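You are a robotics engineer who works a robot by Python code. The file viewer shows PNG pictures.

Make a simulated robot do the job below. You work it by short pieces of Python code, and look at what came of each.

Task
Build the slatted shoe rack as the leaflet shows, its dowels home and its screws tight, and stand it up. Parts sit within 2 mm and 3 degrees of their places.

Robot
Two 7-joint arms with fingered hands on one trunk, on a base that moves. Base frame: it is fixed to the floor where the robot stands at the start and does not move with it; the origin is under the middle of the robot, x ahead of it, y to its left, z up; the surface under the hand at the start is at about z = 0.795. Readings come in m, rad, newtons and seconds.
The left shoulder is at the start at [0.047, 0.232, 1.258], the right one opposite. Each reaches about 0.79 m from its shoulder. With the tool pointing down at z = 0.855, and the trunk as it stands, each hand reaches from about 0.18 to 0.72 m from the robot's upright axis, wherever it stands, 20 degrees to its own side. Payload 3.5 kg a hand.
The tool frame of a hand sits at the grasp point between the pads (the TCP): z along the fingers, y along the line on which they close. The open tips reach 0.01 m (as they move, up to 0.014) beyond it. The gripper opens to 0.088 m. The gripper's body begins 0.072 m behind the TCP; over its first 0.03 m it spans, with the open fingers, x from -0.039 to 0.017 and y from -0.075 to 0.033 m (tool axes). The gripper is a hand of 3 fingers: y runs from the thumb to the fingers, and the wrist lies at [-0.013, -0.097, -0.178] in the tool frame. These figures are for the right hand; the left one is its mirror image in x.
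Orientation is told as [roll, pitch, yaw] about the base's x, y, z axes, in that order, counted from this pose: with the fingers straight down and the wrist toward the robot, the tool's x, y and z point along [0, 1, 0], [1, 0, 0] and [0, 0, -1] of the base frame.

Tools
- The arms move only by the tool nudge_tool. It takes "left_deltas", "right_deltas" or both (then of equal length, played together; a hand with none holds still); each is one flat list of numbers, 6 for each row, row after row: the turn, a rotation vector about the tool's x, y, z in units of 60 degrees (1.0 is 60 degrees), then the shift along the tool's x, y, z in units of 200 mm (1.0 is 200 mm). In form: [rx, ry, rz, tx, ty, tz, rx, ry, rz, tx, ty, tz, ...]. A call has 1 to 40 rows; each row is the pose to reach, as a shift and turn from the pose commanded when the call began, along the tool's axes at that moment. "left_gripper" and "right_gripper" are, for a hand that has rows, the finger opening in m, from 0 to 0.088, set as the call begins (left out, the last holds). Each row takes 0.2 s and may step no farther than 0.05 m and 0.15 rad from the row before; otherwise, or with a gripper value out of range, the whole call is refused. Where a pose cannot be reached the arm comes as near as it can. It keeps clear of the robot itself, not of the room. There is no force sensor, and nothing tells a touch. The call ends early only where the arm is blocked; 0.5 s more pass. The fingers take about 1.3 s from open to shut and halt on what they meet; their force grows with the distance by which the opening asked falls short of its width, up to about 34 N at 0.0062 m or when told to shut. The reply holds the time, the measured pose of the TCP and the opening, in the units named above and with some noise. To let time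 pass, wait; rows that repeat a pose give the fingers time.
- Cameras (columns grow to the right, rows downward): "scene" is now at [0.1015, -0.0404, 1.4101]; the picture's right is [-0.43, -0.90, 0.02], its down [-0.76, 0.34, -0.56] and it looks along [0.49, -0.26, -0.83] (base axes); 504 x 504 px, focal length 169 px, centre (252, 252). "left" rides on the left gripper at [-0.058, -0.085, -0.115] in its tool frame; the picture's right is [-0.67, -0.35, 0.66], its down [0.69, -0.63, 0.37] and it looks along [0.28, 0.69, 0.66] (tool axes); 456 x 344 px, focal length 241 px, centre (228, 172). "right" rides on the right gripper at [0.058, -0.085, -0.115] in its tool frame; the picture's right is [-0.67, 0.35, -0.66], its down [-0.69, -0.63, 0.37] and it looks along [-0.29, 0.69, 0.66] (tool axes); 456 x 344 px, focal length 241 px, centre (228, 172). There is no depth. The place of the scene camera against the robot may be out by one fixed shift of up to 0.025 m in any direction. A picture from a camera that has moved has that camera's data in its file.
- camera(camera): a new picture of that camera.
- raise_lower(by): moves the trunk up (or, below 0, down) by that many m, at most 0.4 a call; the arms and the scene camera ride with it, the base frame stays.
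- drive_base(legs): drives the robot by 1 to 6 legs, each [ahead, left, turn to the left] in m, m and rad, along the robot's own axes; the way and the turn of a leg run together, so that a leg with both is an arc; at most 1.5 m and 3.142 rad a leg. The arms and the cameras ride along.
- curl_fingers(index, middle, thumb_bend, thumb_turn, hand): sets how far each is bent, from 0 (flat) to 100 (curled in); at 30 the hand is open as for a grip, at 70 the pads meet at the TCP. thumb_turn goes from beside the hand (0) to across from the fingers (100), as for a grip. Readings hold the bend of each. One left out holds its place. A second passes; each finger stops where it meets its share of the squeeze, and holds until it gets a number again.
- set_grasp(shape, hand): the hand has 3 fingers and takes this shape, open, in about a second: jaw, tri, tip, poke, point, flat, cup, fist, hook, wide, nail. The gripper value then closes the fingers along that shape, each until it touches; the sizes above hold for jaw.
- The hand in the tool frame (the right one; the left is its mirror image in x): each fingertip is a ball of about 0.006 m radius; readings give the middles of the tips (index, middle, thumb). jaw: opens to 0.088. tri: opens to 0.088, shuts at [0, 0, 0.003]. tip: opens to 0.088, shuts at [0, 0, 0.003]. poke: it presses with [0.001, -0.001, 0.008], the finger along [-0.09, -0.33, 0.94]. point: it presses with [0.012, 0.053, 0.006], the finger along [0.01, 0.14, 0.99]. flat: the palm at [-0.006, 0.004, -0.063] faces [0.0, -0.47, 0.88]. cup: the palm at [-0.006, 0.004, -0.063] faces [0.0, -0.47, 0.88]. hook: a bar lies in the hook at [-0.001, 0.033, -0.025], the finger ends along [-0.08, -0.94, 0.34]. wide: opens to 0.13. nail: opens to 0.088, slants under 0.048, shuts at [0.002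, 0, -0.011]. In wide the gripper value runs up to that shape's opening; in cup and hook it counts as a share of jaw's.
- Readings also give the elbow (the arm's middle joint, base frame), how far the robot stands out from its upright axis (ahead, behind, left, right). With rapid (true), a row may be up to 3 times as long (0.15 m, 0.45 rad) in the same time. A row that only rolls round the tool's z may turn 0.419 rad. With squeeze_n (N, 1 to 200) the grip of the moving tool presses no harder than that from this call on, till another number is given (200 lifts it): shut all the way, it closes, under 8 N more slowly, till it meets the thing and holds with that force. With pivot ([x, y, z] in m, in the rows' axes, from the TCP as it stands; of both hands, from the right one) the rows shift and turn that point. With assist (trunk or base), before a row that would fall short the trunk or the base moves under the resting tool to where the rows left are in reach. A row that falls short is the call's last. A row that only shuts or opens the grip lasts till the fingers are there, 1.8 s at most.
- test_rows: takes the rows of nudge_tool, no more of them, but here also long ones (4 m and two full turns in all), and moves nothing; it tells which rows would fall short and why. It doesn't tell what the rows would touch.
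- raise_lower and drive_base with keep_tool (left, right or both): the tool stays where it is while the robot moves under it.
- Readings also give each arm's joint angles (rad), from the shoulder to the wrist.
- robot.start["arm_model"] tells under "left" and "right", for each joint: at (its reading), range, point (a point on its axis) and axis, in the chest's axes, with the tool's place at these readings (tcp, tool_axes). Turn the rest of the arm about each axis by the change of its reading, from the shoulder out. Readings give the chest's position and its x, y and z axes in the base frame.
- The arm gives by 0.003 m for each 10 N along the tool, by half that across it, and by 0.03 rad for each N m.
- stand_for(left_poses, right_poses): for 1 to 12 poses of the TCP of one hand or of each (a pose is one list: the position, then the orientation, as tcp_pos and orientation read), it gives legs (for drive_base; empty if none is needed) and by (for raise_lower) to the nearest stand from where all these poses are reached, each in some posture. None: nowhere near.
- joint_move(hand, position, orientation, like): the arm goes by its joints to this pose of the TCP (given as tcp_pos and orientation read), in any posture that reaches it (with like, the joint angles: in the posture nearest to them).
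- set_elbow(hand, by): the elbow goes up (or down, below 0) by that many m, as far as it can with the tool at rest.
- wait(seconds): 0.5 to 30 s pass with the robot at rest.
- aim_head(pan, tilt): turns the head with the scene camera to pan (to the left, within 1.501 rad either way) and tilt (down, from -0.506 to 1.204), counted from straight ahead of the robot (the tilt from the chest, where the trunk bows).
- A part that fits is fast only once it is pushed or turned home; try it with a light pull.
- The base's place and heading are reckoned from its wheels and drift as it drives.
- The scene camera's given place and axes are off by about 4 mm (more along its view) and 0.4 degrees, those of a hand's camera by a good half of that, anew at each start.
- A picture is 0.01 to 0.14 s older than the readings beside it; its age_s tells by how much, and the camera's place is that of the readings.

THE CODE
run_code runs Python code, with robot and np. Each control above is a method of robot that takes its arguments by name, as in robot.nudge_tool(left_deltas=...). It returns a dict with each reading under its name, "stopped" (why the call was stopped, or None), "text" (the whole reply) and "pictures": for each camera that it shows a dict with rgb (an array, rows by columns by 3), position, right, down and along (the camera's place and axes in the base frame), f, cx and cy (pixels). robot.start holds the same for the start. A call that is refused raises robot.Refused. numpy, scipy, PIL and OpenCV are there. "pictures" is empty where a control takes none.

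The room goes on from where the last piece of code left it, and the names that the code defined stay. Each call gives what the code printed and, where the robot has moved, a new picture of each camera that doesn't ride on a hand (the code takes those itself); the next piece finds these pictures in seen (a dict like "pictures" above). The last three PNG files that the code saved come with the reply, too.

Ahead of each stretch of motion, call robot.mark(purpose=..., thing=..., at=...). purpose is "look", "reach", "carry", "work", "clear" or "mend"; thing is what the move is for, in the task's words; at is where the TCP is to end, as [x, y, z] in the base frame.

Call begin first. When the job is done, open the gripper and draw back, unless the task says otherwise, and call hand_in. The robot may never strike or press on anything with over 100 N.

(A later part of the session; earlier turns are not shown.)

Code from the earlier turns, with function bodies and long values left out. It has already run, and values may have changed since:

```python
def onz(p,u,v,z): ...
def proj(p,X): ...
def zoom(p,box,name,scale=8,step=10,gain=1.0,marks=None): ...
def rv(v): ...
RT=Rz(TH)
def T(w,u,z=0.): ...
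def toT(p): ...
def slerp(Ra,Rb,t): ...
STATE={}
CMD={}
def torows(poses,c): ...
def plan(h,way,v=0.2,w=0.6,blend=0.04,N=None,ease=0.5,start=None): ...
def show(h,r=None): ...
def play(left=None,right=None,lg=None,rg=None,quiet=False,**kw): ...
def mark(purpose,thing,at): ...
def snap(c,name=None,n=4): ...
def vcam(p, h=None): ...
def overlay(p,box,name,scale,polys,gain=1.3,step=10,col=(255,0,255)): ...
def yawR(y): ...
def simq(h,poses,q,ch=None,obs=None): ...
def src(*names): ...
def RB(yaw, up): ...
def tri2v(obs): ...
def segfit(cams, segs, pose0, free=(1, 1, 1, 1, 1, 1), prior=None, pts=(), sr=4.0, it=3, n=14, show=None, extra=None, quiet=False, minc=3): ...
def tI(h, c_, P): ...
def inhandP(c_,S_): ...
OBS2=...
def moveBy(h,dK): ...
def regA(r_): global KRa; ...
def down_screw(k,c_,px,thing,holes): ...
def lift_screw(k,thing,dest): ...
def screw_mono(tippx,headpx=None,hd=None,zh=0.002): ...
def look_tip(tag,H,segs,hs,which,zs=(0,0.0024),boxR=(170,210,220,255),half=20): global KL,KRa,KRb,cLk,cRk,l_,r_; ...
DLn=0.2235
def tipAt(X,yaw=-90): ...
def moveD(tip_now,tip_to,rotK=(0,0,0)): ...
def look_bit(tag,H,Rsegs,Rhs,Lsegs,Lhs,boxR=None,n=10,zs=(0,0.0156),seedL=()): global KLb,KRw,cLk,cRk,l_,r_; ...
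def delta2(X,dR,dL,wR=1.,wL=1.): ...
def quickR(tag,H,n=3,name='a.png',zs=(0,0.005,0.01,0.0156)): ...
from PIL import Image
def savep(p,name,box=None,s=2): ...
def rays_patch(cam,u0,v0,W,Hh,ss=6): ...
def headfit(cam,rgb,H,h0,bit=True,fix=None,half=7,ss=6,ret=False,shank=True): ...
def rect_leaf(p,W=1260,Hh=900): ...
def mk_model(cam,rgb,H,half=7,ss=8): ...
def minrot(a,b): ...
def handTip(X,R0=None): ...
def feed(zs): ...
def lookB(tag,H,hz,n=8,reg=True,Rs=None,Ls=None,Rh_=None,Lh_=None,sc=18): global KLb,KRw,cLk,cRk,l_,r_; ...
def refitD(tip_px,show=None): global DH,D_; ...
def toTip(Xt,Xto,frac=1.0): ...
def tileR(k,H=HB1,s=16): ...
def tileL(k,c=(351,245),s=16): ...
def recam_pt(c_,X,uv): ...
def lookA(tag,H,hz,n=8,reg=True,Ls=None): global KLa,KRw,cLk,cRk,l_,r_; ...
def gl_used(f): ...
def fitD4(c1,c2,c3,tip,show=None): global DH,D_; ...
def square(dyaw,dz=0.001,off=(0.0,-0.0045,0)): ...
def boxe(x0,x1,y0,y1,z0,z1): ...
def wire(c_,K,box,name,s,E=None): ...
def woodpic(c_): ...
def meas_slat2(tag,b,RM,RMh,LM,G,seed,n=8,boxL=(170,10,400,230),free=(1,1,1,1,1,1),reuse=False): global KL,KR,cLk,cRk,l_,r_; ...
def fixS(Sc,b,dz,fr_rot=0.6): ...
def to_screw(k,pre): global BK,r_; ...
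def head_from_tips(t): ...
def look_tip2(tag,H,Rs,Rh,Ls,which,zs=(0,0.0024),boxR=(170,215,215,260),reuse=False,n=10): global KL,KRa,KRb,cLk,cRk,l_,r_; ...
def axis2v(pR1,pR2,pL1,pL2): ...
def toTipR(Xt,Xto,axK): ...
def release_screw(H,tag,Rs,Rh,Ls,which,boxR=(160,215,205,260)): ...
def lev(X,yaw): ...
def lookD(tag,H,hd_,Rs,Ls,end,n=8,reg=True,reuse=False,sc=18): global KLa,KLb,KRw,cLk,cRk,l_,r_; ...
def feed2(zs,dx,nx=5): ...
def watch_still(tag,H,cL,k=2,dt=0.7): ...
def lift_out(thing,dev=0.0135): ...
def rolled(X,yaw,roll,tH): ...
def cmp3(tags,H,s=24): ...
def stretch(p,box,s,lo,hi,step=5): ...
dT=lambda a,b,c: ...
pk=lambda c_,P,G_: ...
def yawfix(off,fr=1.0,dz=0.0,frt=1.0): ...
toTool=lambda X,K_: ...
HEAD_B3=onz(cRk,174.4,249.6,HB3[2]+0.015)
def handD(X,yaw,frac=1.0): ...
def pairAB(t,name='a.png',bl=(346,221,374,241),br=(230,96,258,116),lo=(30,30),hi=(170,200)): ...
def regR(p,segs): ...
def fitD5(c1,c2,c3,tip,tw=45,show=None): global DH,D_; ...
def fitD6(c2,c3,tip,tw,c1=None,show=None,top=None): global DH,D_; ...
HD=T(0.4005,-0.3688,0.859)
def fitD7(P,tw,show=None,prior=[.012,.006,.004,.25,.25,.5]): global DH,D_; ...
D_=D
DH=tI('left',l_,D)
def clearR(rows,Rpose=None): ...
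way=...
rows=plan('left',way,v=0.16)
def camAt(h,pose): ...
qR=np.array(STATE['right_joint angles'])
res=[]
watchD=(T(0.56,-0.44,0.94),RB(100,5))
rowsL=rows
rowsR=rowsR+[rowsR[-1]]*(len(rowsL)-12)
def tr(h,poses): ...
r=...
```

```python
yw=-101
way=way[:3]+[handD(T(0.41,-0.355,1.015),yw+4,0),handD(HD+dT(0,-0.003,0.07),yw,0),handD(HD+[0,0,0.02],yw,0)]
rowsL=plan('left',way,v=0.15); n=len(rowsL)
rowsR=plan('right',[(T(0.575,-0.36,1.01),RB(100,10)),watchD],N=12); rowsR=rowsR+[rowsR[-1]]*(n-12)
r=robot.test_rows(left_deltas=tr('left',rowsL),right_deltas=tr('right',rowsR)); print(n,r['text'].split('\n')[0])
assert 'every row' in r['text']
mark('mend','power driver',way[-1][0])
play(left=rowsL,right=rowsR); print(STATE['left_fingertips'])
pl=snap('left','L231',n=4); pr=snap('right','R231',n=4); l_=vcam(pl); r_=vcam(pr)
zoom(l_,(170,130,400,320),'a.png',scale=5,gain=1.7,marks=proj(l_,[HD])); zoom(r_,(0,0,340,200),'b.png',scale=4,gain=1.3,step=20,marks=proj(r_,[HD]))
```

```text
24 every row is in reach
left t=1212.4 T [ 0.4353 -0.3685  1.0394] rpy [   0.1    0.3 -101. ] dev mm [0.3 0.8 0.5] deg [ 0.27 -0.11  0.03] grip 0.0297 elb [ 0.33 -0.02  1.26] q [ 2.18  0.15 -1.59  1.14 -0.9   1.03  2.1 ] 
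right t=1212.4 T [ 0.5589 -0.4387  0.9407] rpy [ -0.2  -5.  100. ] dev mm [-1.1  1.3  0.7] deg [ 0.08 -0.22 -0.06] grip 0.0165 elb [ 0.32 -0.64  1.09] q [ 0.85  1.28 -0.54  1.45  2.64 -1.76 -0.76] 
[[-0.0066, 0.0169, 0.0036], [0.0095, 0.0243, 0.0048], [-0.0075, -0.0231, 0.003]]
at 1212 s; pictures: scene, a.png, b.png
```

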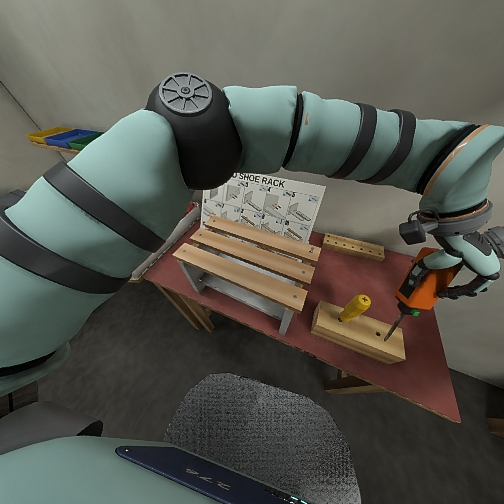

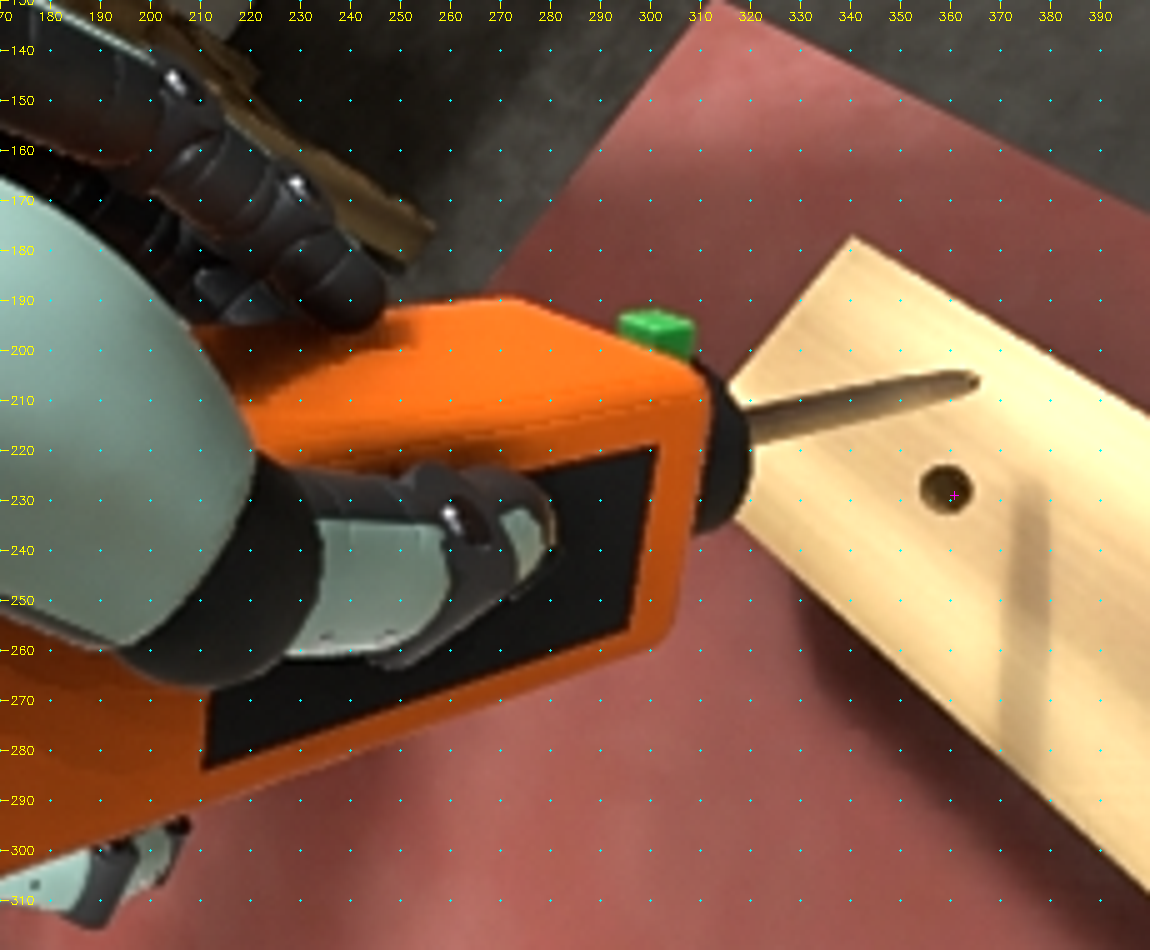

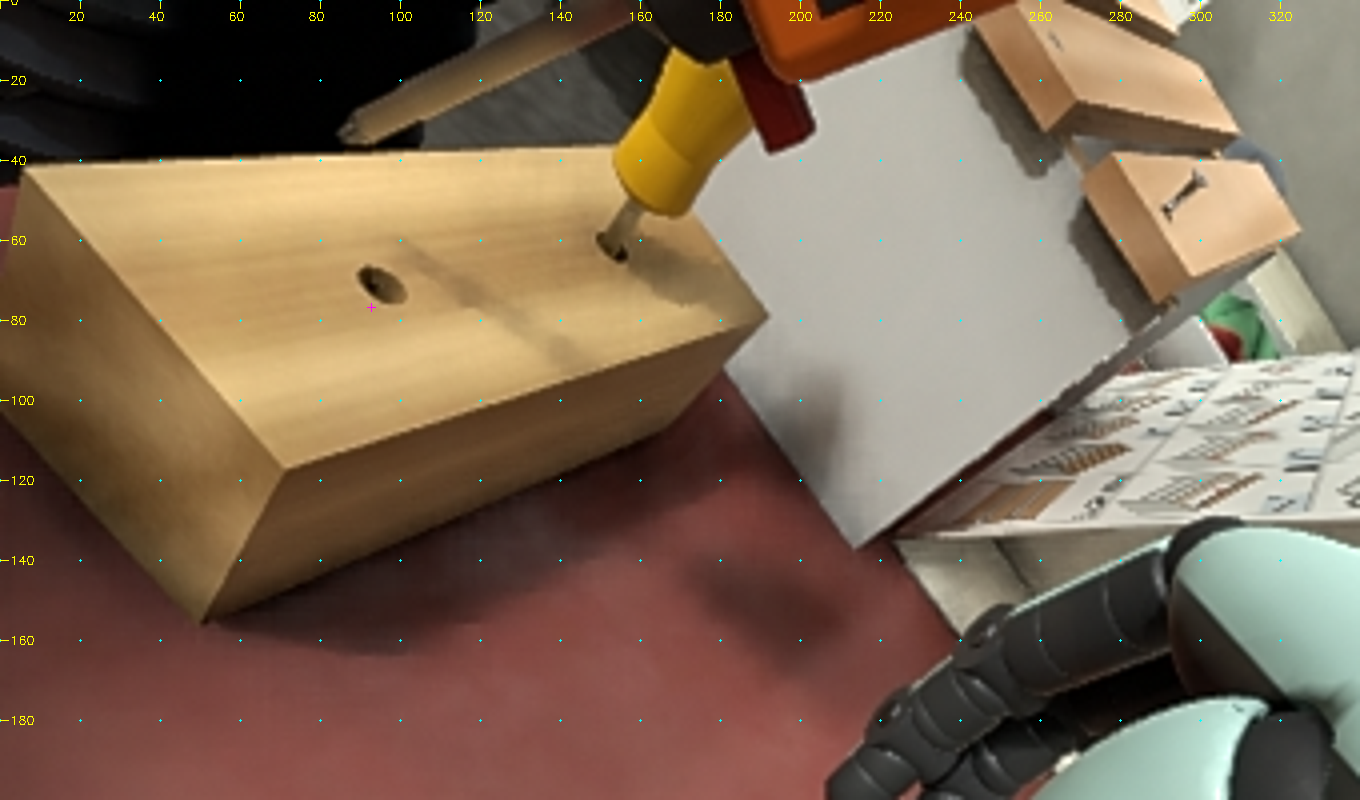

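```python
show('left'); show('right')
print(STATE['left_fingertips'], STATE.get('left_gripper'), [k for k in STATE.keys()])
pl=snap('left','L232',n=8); pr=snap('right','R232',n=8); l_=vcam(pl); r_=vcam(pr)
Image.fromarray(np.hstack([np.clip(np.asarray(pl['rgb'])*1.3,0,255).astype(np.uint8),np.asarray(pr['rgb']).astype(np.uint8)])).resize((1824,688),Image.BICUBIC).save('a.png')
zoom(l_,(170,130,400,320),'b.png',scale=5,step=20,gain=1.4)
zoom(r_,(40,0,160,110),'c.png',scale=8,step=10,gain=1.1)
print(DH, toT(HD))
```

```text
left t=1212.4 T [ 0.4353 -0.3685  1.0394] rpy [   0.1    0.3 -101. ] dev mm [0.3 0.8 0.5] deg [ 0.27 -0.11  0.03] grip 0.0297 elb [ 0.33 -0.02  1.26] q [ 2.18  0.15 -1.59  1.14 -0.9   1.03  2.1 ] 
right t=1212.4 T [ 0.5589 -0.4387  0.9407] rpy [ -0.2  -5.  100. ] dev mm [-1.1  1.3  0.7] deg [ 0.08 -0.22 -0.06] grip 0.0165 elb [ 0.32 -0.64  1.09] q [ 0.85  1.28 -0.54  1.45  2.64 -1.76 -0.76] 
[[-0.0066, 0.0169, 0.0036], [0.0095, 0.0243, 0.0048], [-0.0075, -0.0231, 0.003]] None ['stopped', 'text', 'clock', 'left_tcp_pos', 'left_orientation', 'left_grip_width', 'left_shape', 'left_bend', 'left_fingertips', 'left_joint angles', 'left_elbow', 'right_tcp_pos', 'right_orientation', 'right_grip_width', 'right_shape', 'right_bend', 'right_fingertips', 'right_joint angles', 'right_elbow', "left joints allow a turn about the tool's z of", "right joints allow a turn about the tool's z of", 'trunk travel left (down, up)', 'robot x, y, heading', 'stands out', 'chest position', 'chest axes', 'head pan, tilt']
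(array([ 0.0284, -0.0093, -0.0542]), array([[ 0.8335, -0.4769,  0.2788],
       [-0.478 , -0.8757, -0.0689],
       [ 0.277 , -0.0759, -0.9579]])) [ 0.4005 -0.3688  0.859 ]
at 1212 s; pictures: a.png, b.png, c.png
```

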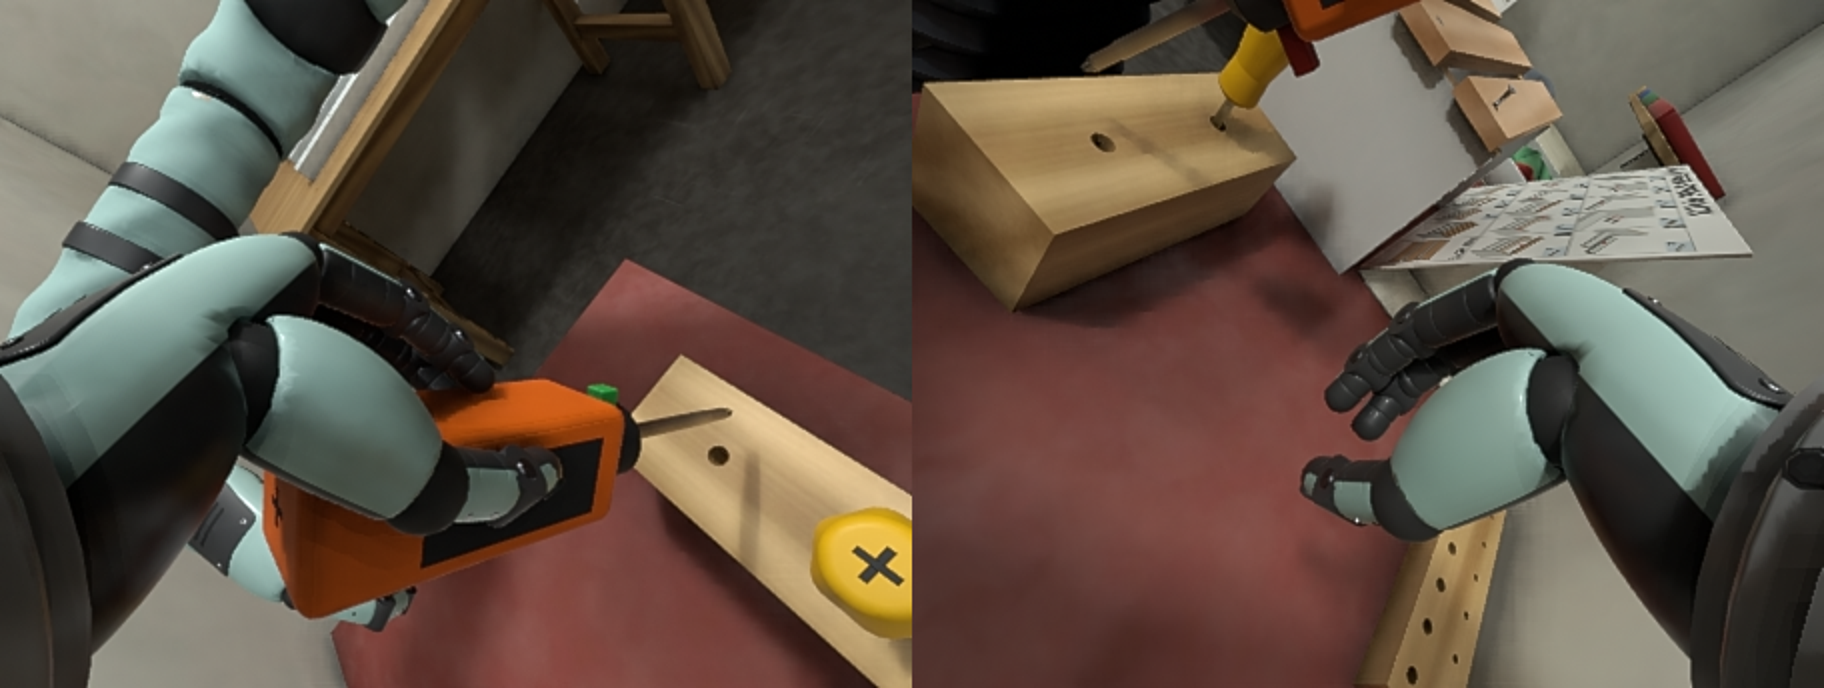

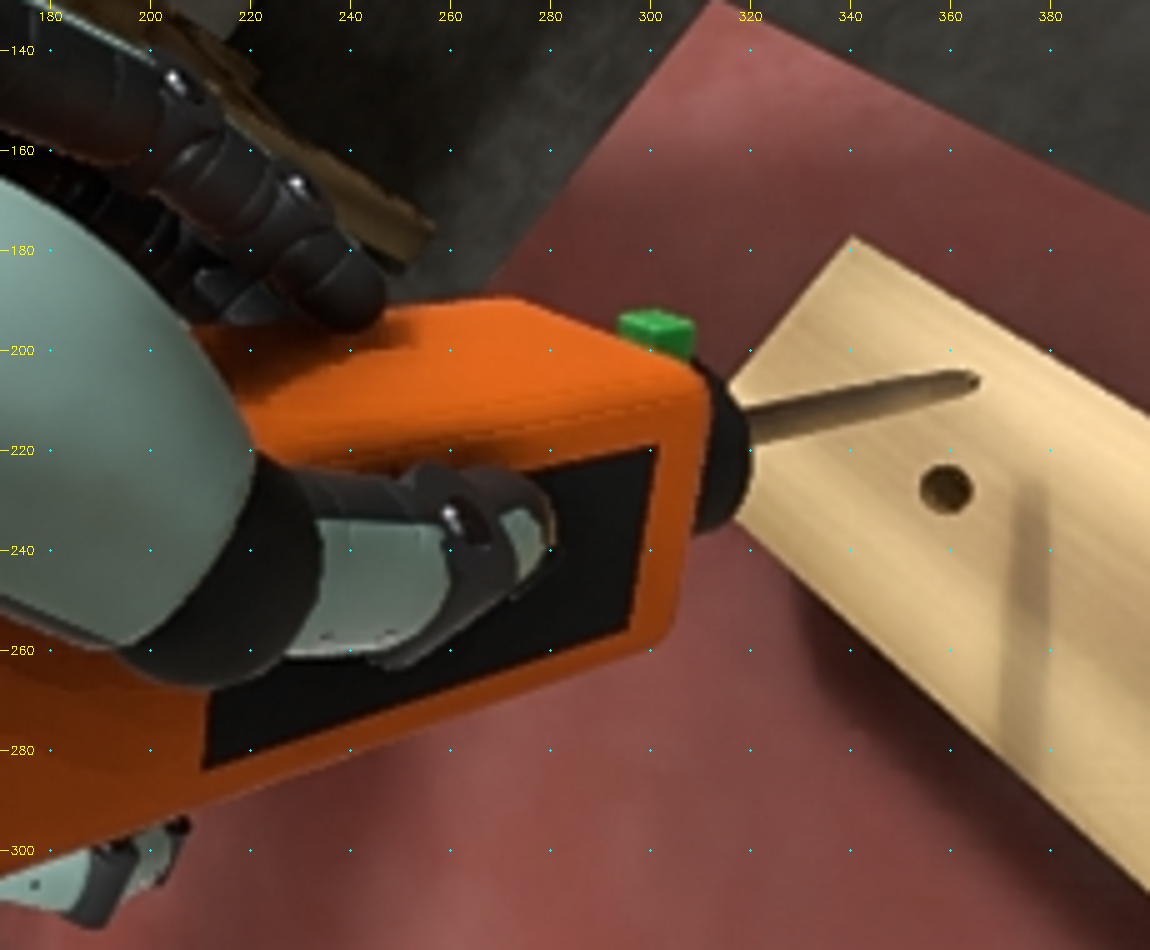

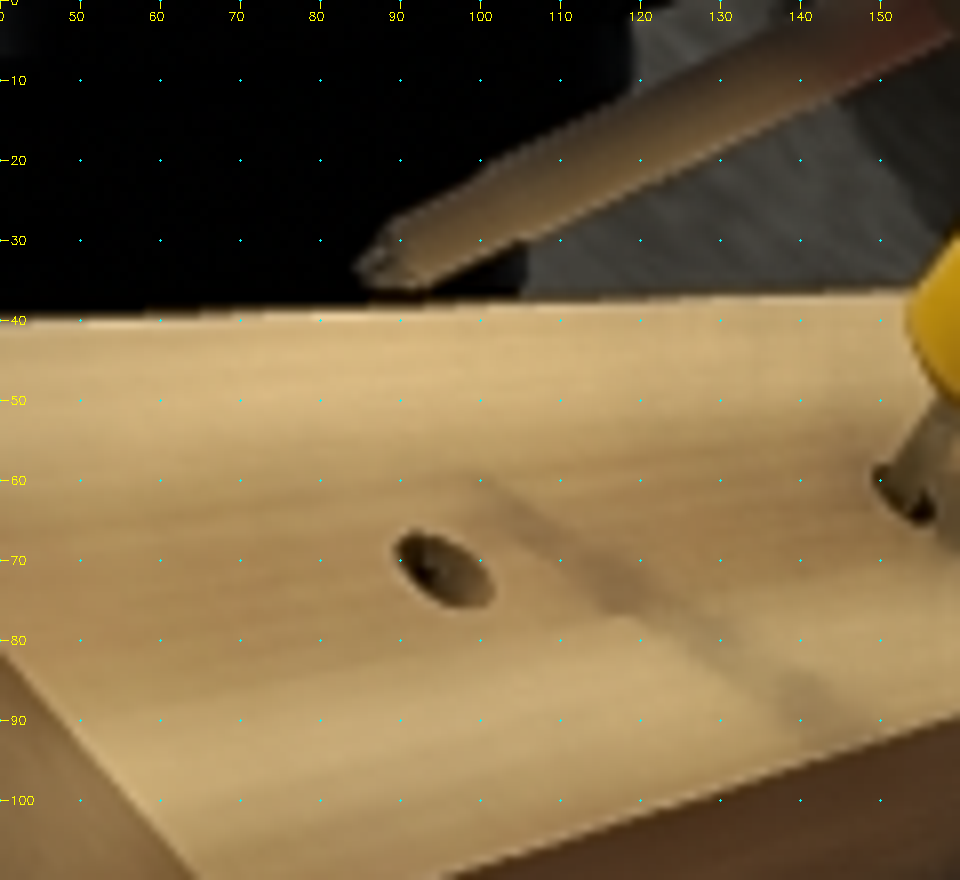

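```python
DH_old=DH
fitD7({'c2':(301.7,218.7),'c3':(295.5,255.6),'c4':(210.3,284.3),'tip':(365.5,206)},30,show='a.png')
Xt,e=tri2v([(l_,(365.5,206)),(r_,(85.5,34))]); print('tip',toT(Xt).round(4),e)
Xh,e=tri2v([(l_,(359.2,227.8)),(r_,(95.5,71.3))]); print('hole',toT(Xh).round(4),e)
print(toT(onz(l_,359.2,227.8,0.859)).round(4), toT(onz(r_,95.5,71.3,0.859)).round(4))
print('top T',toT(D_[0]).round(4))
```

```text
fit T [ 0.4736 -0.3634  1.0872] d mm [ 0.1 -0.1 -0.2] deg [ 0.01  0.04 -0.02] sd [0.62 0.65 0.94 0.43 0.25 0.89] |  | pts [[-0.1, 0.3], [0.6, -0.2], [-0.2, -0.1], [-0.1, -0.0]]
top in tool [ 0.0367 -0.0126 -0.0477] axis in tool [-0.41   0.121  0.904] twist 30.6 axis T [0.424 0.036 0.905] tip T [ 0.3789 -0.3715  0.8849]
tips in driver frame [[-0.0261, -0.0105, -0.0677], [-0.0165, -0.0246, -0.063], [-0.0086, 0.0251, -0.0626]]
tip [ 0.3788 -0.3704  0.8882] [[0.0, -0.3], [0.4, 0.4]]
hole [ 0.4003 -0.3685  0.8664] [[0.0, -0.1], [0.1, 0.1]]
[ 0.4005 -0.3709  0.859 ] [ 0.3955 -0.3615  0.859 ]
top T [ 0.4736 -0.3634  1.0872]
at 1212 s; pictures: a.png
```

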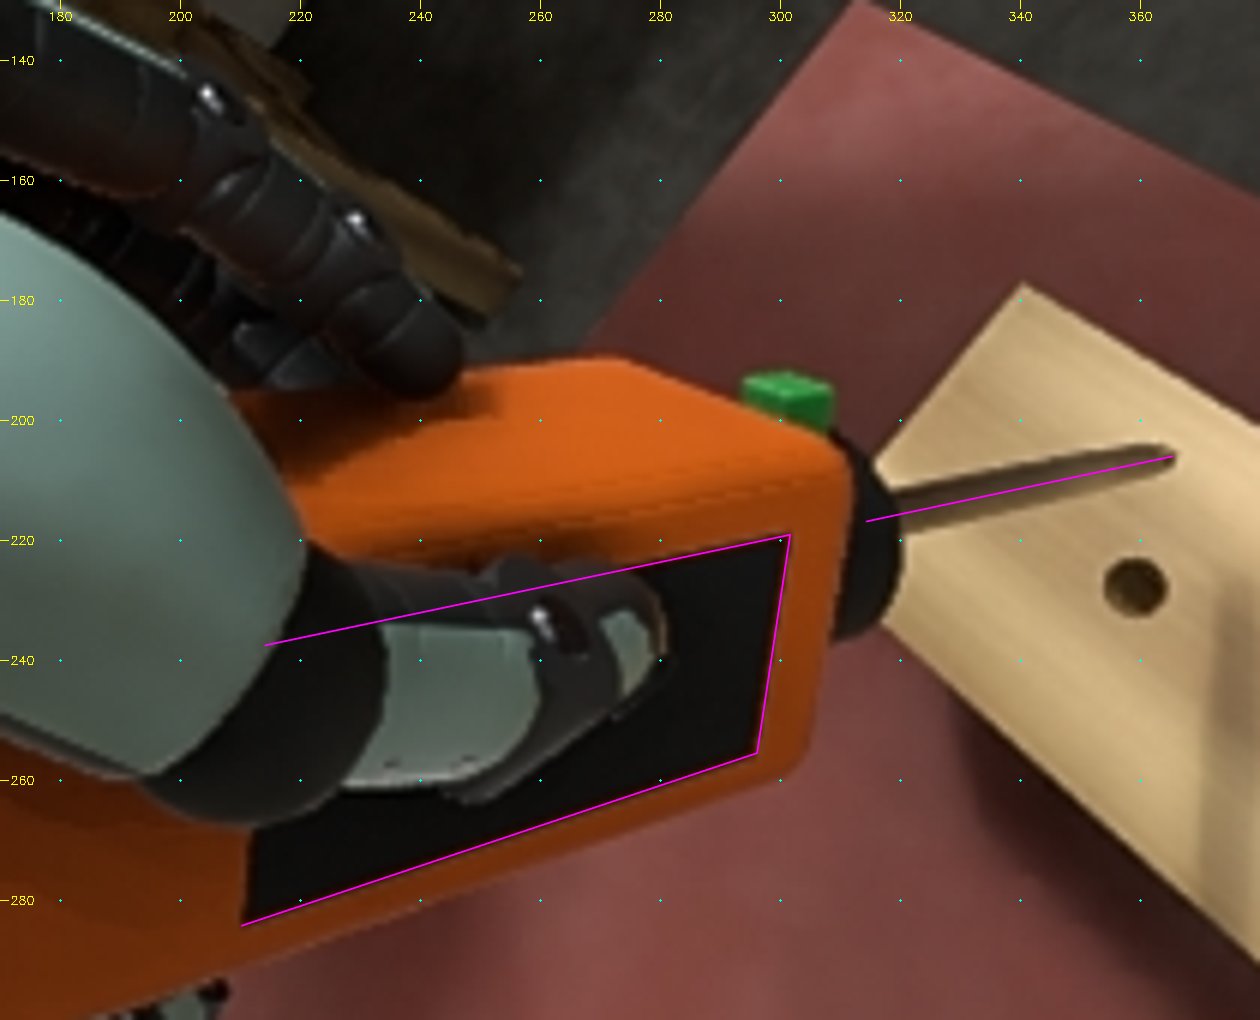

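```python
d=Xh+[0,0,0.004]-Xt+T(0.0005,0,0)
p_,R_=CMD['left']; tgt=(p_+d,R_)
mark('mend','driver',tgt[0])
play(left=plan('left',[(p_+d*[0.7,0.7,0.4],R_),tgt],N=6))
def lookH(tag,cl=None):
    global l_,r_
    pl=snap('left','L'+tag,n=6); pr=snap('right','R'+tag,n=6); l_=vcam(pl); r_=vcam(pr)
    u=proj(l_,Xh).astype(int)
    a=zoom(r_,(70,40,125,95),None,scale=12,step=5,gain=1.1,marks=proj(r_,[Xh])); b=zoom(l_,(u[0]-33,u[1]-27,u[0]+22,u[1]+28),None,scale=12,step=5,gain=1.3,marks=proj(l_,[Xh]))
    Image.fromarray(np.hstack([a,b])).save('a.png')
    zoom(l_,(170,130,400,320),'b.png',scale=4,step=20,gain=1.4)
    print(STATE['left_fingertips'])
lookH('233')
```

```text
left t=1213.9 T [ 0.4572 -0.3678  1.0225] rpy [   0.2   -0.1 -101. ] dev mm [ 0.2 -0.4  1.5] deg [-0.15 -0.15  0.03] grip 0.0297 elb [ 0.33 -0.02  1.24] q [ 2.12  0.11 -1.6   1.03 -0.91  1.06  2.01] 
[[-0.0066, 0.0169, 0.0036], [0.0095, 0.0243, 0.0048], [-0.0075, -0.0231, 0.003]]
at 1214 s; pictures: scene, a.png, b.png
```

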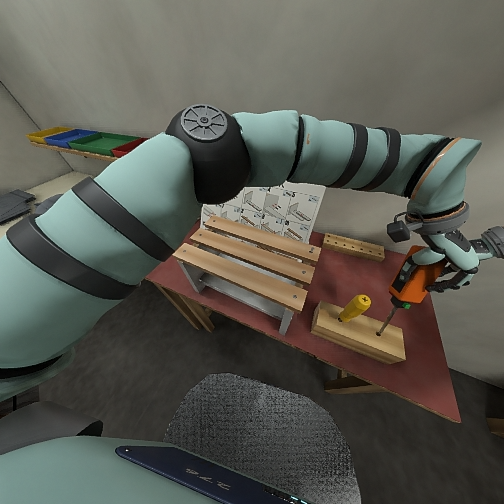

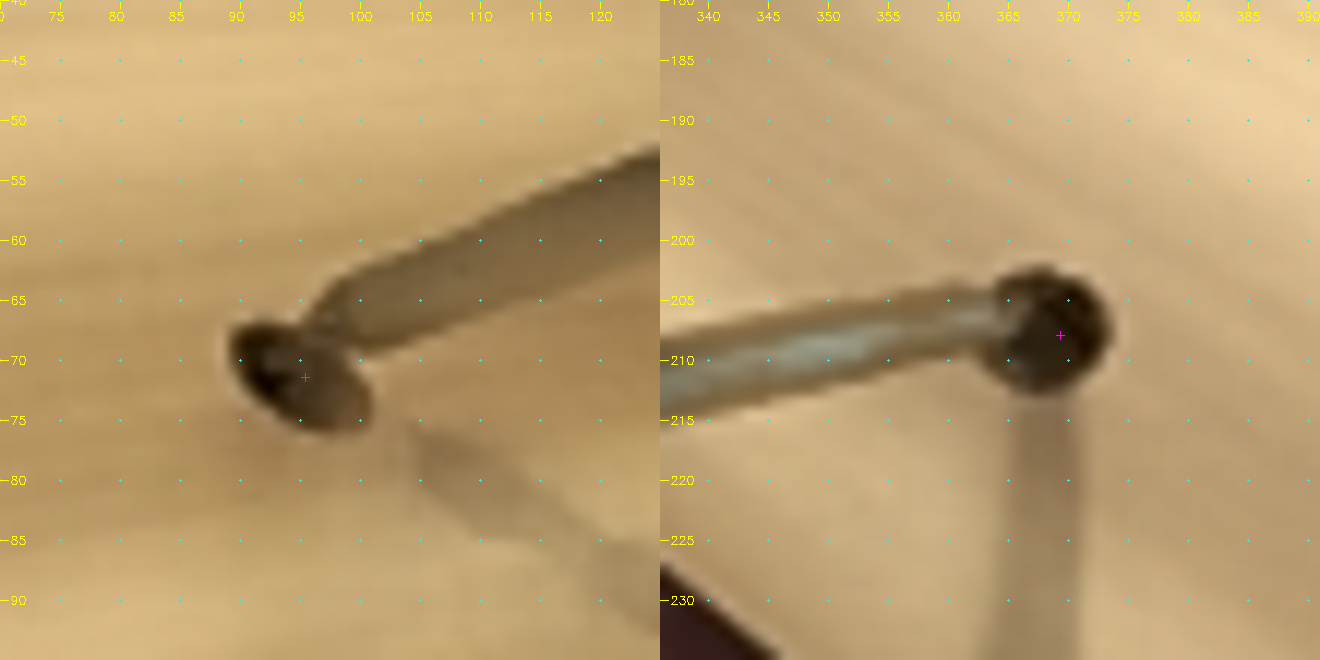

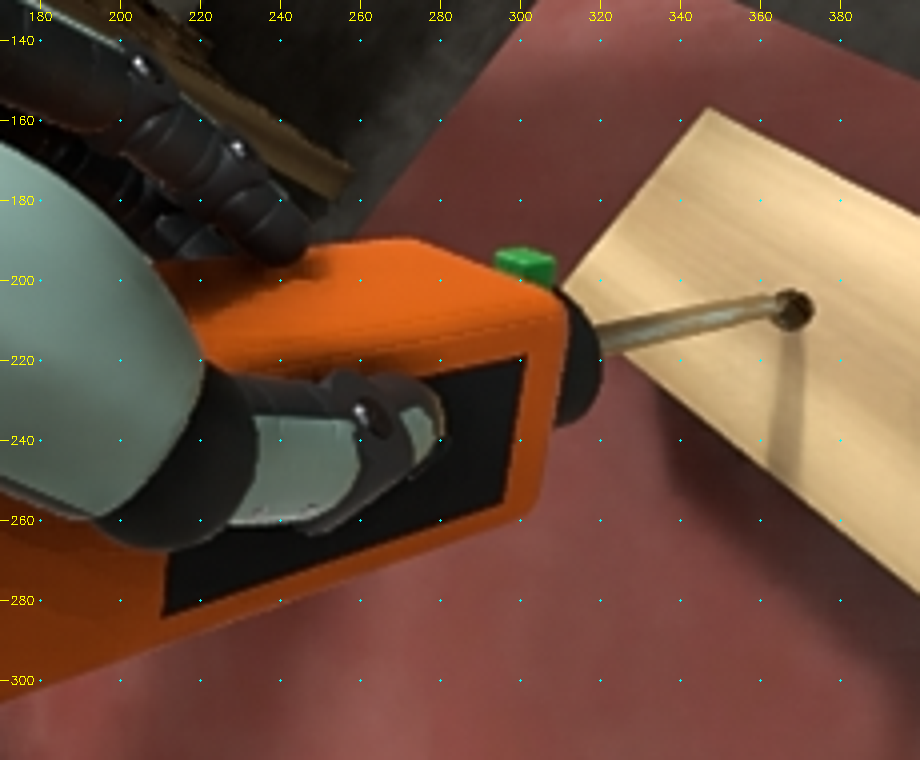

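```python
Xt,e=tri2v([(l_,(365.6,206.3)),(r_,(96.3,68.3))]); print('tip',toT(Xt).round(4),e)
Xh,e=tri2v([(l_,(368.2,207.6)),(r_,(95.2,71.5))]); print('hole',toT(Xh).round(4),e)
print(toT(Xh-Xt)*1000)
D=inhandP(l_,DH); print(toT(D[0]-D[1][:,2]*DLn).round(4))
piv=D[0]+D[1]@np.array([-0.0125,0,-0.063]); print('pivot',toT(piv).round(4),'in tool',(l_['tool'][1].T@(piv-l_['tool'][0])).round(4))
print('driver x in T',(RT.T@D[1][:,0]).round(3),'y',(RT.T@D[1][:,1]).round(3))
Mup=minrot(D[1][:,2],np.array([0,0,1.])); Du=Mup@D[1]; print('upright y',(RT.T@Du[:,1]).round(3), np.degrees(np.arctan2(*(RT.T@Du[:,1])[[1,0]])))
print('hand y',(RT.T@CMD['left'][1][:,1]).round(3))
```

```text
tip [ 0.4012 -0.3703  0.8719] [[0.1, -0.3], [0.3, 0.2]]
hole [ 0.4007 -0.3693  0.867 ] [[0.0, -0.0], [0.0, 0.0]]
[-0.447   0.9933 -4.9223]
[ 0.401 -0.372  0.868]
pivot [ 0.4581 -0.3688  1.0184] in tool [0.0011 0.0008 0.0041]
driver x in T [ 0.858  0.303 -0.415] y [-0.293  0.952  0.091]
upright y [-0.313  0.95  -0.   ] 108.23483687418563
hand y [-0.191 -0.982  0.   ]
at 1214 s; pictures: none, as the robot has not moved
```

```python
p0_,R_=CMD['left']; D0_=D; piv0=piv.copy(); tip0=Xt.copy()
def arcpose(f,depth,woff):
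    M=slerp(np.eye(3),Mup,f)
    tip=Xh+T(woff,0,0)-[0,0,depth]
    return (p0_+(tip+M@(piv0-tip0))-piv0,R_)
rows=[arcpose(0,-0.002,0),arcpose(0,0.002,-0.0005),arcpose(0.02,0.005,-0.0015),arcpose(0.1,0.007,-0.002),arcpose(0.22,0.008,-0.002),arcpose(0.36,0.009,-0.002),arcpose(0.46,0.010,-0.002),arcpose(0.5,0.011,-0.002)]
for r in rows: print(toT(r[0]).round(4))
mark('mend','driver',arcpose(1,0.05,0)[0])
play(left=rows); lookH('234')
```

```text
[ 0.4565 -0.3664  1.0181]
[ 0.456  -0.3664  1.0141]
[ 0.4537 -0.3665  1.0116]
[ 0.4481 -0.3671  1.0115]
[ 0.4402 -0.3679  1.0129]
[ 0.4309 -0.3688  1.0142]
[ 0.4241 -0.3695  1.0145]
[ 0.4214 -0.3698  1.014 ]
left t=1215.9 T [ 0.4219 -0.3712  1.014 ] rpy [   0.3   -0.1 -101. ] dev mm [ 0.4 -1.4  0. ] deg [-0.17 -0.26  0.03] grip 0.0292 elb [ 0.33 -0.02  1.25] q [ 2.15  0.16 -1.61  1.23 -0.91  0.92  2.17] 
[[-0.007, 0.0159, 0.0026], [0.0089, 0.0243, 0.0041], [-0.0075, -0.0231, 0.003]]
at 1216 s; pictures: scene, a.png, b.png
```

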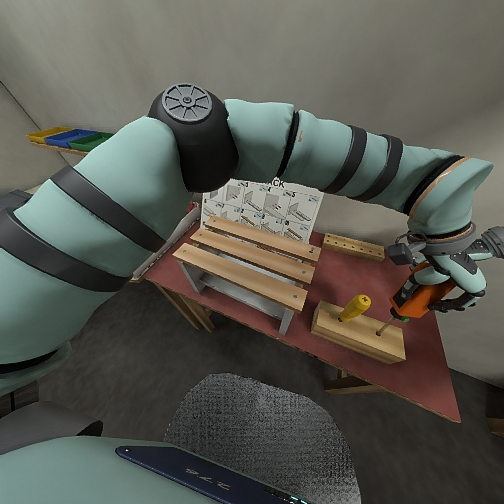

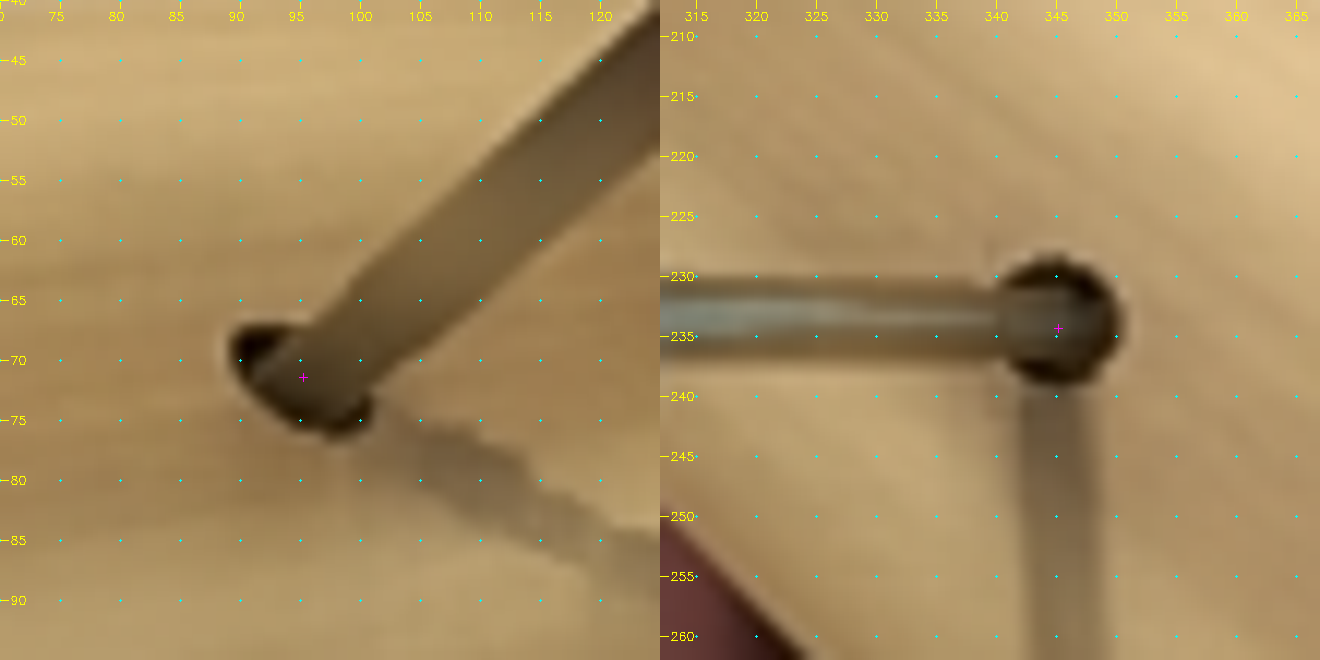

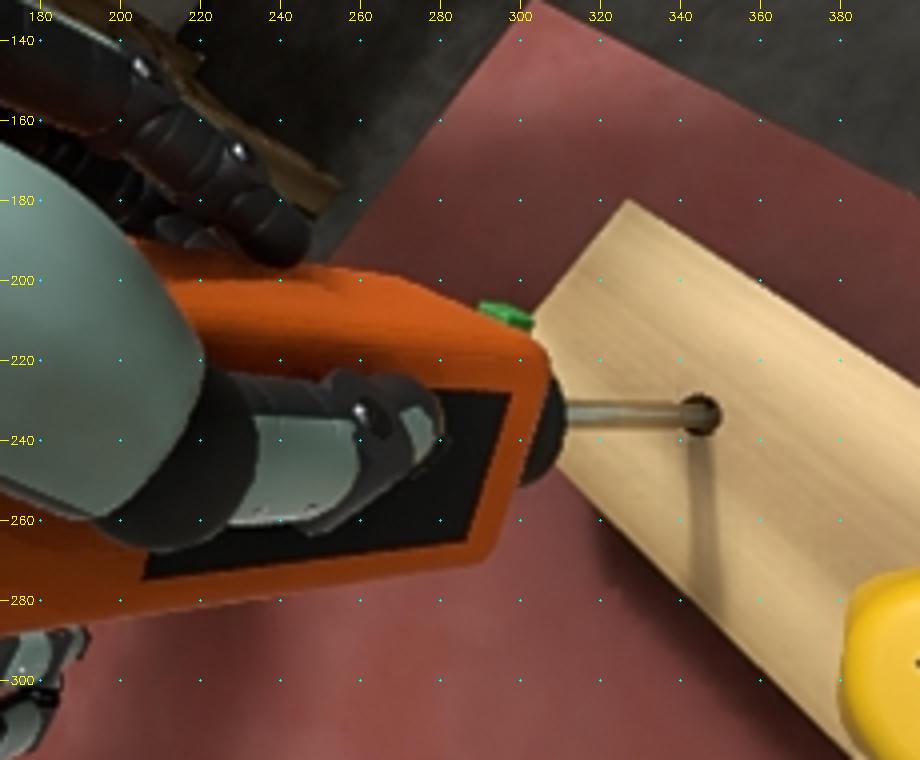

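```python
DH=tI('left',l_,(piv0*0+ (l_['tool'][0]+l_['tool'][1]@np.array([0.0011,0.0008,0.0041]))+slerp(np.eye(3),Mup,0.5)@(D0_[0]-piv0), slerp(np.eye(3),Mup,0.5)@D0_[1]))
names={'c1':[-0.0126,0.0213,-0.0301],'c2':[-0.0126,0.0213,-0.095],'c3':[0.0126,0.0213,-0.095],'c4':[0.0126,0.0213,-0.0301],'tip':[0,0,-DLn]}
def fitD8(P,segs=[],show=None,prior=[.006,.004,.004,.15,.15,.3]):
    global DH,D_
    D=inhandP(l_,DH); P3=[(0,names[k] if k in names else list(k),v,0.4) for k,v in P.items()]
    D=segfit([l_],[[]],D,pts=P3,prior=prior,it=1,quiet=True)
    D=segfit([l_],[segs],D,pts=P3,prior=[.004,.003,.003,.08,.08,.2],it=2,sr=2.5)
    D_=D; DH=tI('left',l_,D); print('top in tool',DH[0].round(4),'axis in tool',(-DH[1][:,2]).round(3),'twist %.1f'%np.degrees(np.arctan2(-DH[1][1,0],DH[1][0,0])),'axis T',(RT.T@D[1][:,2]).round(3),'tip T',toT(D[0]-D[1][:,2]*DLn).round(4),'top T',toT(D[0]).round(4))
    tips=np.array(STATE['left_fingertips']); print('tips in driver frame',[(DH[1].T@(t-DH[0])).round(4).tolist() for t in tips])
    if show: overlay(l_,(170,130,380,300),show,6,pk(l_,D,[(names['c1'],names['c2']),(names['c2'],names['c3']),(names['c3'],names['c4']),([0,0,-0.14],[0,0,-DLn])]),step=20)
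fitD8({'c2':(297.8,228.3),'c3':(286.7,265.1),'c4':(205.3,275),(0,0,-DLn+0.013):(345,233.6)},show='a.png')
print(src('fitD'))
```

```text
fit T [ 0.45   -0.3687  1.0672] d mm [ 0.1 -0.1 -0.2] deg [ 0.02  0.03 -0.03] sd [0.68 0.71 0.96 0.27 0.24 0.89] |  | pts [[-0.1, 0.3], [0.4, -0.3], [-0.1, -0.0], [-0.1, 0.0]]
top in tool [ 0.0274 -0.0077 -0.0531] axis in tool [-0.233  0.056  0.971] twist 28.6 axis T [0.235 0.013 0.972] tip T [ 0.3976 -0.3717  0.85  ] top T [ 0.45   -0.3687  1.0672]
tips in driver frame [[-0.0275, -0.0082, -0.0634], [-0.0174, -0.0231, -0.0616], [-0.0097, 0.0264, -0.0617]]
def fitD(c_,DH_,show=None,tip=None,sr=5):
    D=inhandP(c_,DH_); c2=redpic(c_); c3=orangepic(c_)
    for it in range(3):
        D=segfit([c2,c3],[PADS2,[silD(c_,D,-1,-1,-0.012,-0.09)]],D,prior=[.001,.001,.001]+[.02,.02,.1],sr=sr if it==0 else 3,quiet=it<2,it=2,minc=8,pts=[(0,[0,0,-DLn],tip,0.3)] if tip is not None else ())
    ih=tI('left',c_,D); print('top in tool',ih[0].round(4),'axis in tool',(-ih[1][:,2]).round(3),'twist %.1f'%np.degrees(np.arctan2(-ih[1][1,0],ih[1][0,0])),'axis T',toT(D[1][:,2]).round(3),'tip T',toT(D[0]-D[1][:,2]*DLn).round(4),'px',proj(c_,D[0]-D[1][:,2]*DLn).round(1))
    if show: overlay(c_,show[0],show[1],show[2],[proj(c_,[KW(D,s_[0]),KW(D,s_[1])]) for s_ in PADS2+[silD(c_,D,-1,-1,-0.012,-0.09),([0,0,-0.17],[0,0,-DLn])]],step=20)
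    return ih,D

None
at 1216 s; pictures: a.png
```

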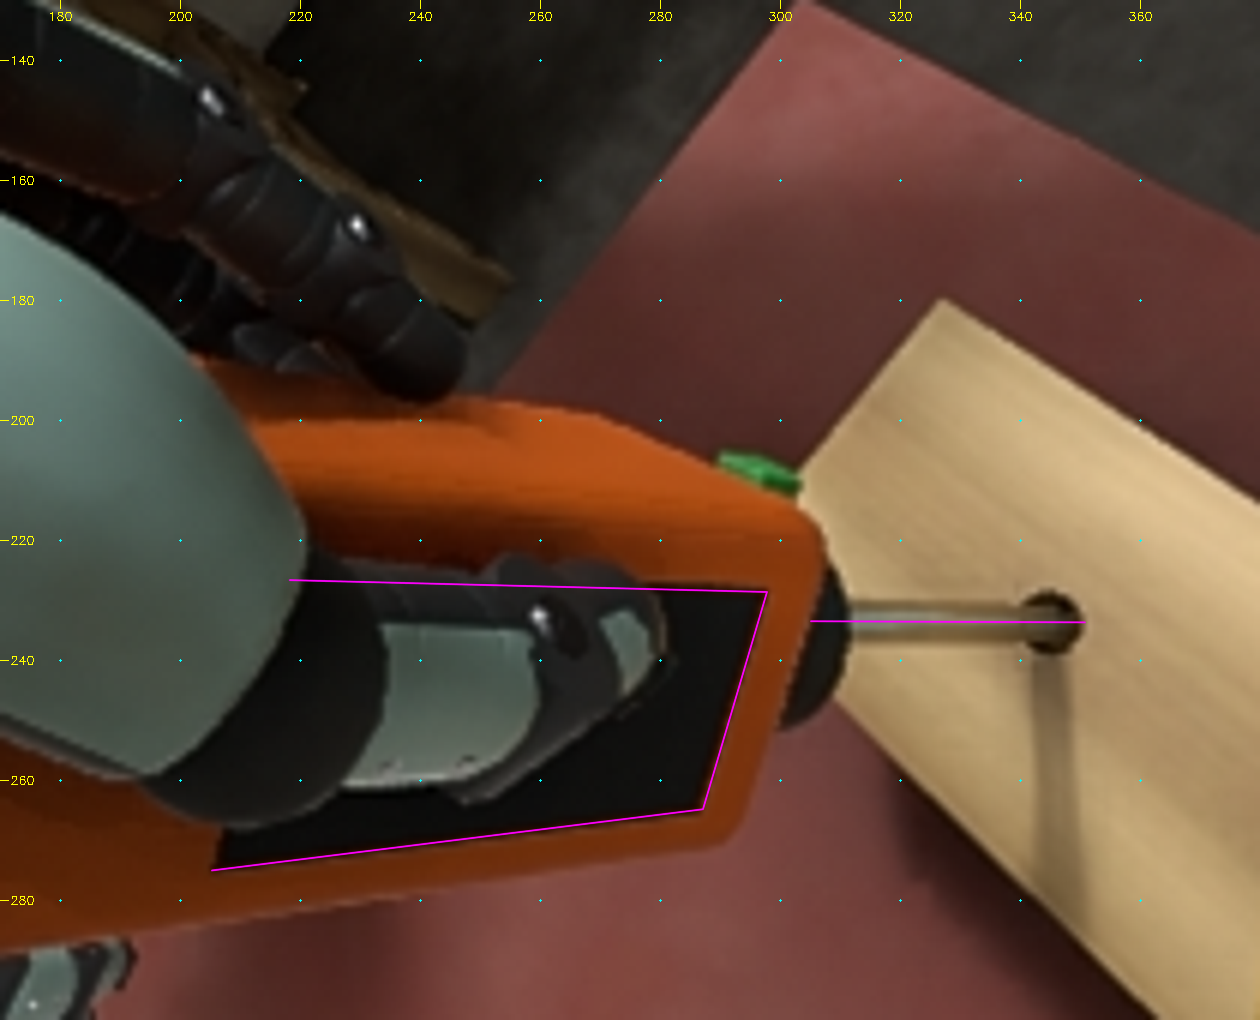

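```python
p_,R_=CMD['left']
pivT=np.array([0.001,0.001,0.004]); pivD=np.array([-0.0135,0.0015,-0.062])
def standpose(tilt_f,ztip,dyaw=0):
    M=rv([0,0,np.radians(dyaw)])@slerp(np.eye(3),minrot(D_[1][:,2],np.array([0,0,1.])),tilt_f); Rh=rv([0,0,np.radians(dyaw)])@R_
    tip=T(0.4005-0.002*(1-tilt_f),-0.371,ztip); piv=tip+M@D_[1]@(pivD+[0,0,DLn])
    return (piv-Rh@pivT,Rh)
print(toT(standpose(0,0.85)[0]).round(4),toT(p_).round(4))
rows=[standpose(0.15,0.8495),standpose(0.4,0.8485),standpose(0.65,0.847,-1),standpose(0.85,0.844,-3),standpose(0.95,0.838,-6),standpose(1,0.829,-9),standpose(1,0.819,-12),standpose(1,0.811,-14),standpose(1,0.806,-15),standpose(1,0.804,-15)]
for r in rows: print(toT(r[0]).round(4))
print(robot.test_rows(left_deltas=tr('left',rows))['text'][:600])
for y in (-72,-80,-87):
    print(y,robot.test_rows(left_deltas=tr('left',rows+[(T(0.4003,-0.372,0.977),yawR(y)),(T(0.4003,-0.372,1.07),yawR(y))]))['text'][:300])
q=simq('left',rows,STATE['left_joint angles'],obs=OBS2); print(q)
print(STATE["left joints allow a turn about the tool's z of"])
```

```text
[ 0.4226 -0.3702  1.0141] [ 0.4214 -0.3698  1.014 ]
[ 0.4172 -0.3705  1.0144]
[ 0.4082 -0.3711  1.0143]
[ 0.3991 -0.3716  1.0131]
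[ 0.3918 -0.3716  1.0099]
[ 0.3881 -0.371   1.0036]
[ 0.3863 -0.3701  0.9945]
[ 0.3864 -0.3694  0.9845]
[ 0.3865 -0.3689  0.9765]
[ 0.3865 -0.3687  0.9715]
[ 0.3865 -0.3687  0.9695]
every row is in reach
left fingertips at the last pose, as now bent (base frame): [[0.246, -0.472, 0.966], [0.252, -0.489, 0.965], [0.271, -0.443, 0.966]]
-72 every row is in reach
left fingertips at the last pose, as now bent (base frame): [[0.267, -0.488, 1.067], [0.283, -0.496, 1.066], [0.265, -0.449, 1.067]]
-80 every row is in reach
left fingertips at the last pose, as now bent (base frame): [[0.265, -0.487, 1.067], [0.28, -0.497, 1.066], [0.269, -0.448, 1.067]]
-87 every row is in reach
left fingertips at the last pose, as now bent (base frame): [[0.263, -0.486, 1.067], [0.277, -0.498, 1.066], [0.272, -0.448, 1.067]]
(array([ 2.0453,  0.0936, -1.5916,  1.2347, -0.9362,  0.9992,  1.8951]), {'e': 0.0, 'm': 0.495, 'yellow': 0.026, 'A': 0.222, 'B': 0.131, 'leaf': 0.238, 'body': 0.169}, array([ 0.34, -0.03,  1.21]))
[0.349, -0.349]
at 1216 s; pictures: scene
```

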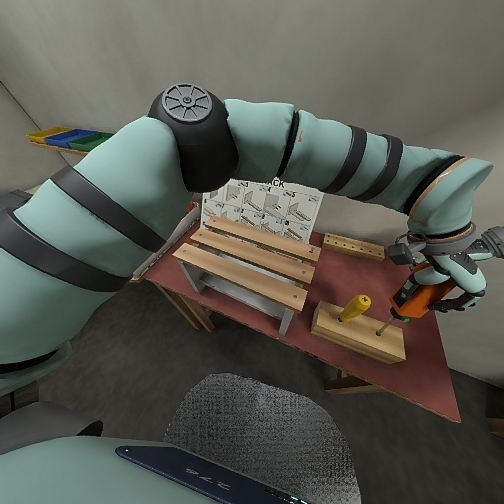

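```python
mark('mend','driver',rows[-1][0])
play(left=rows); lookH('235')
Image.fromarray(np.hstack([np.clip(np.asarray(l_['rgb'])*1.3,0,255).astype(np.uint8),np.asarray(r_['rgb']).astype(np.uint8)])).resize((1824,688),Image.BICUBIC).save('a.png')
```

```text
left t=1218.4 T [ 0.3857 -0.368   0.9684] rpy [   0.1    0.  -116.3] dev mm [-0.7  0.7 -1.1] deg [-0.03 -0.05 -0.27] grip 0.0295 elb [ 0.34 -0.02  1.22] q [ 2.05  0.1  -1.59  1.25 -0.93  0.99  1.9 ] 
[[-0.007, 0.0159, 0.0026], [0.0091, 0.0246, 0.0037], [-0.0075, -0.0231, 0.003]]
at 1218 s; pictures: scene, b.png, a.png
```

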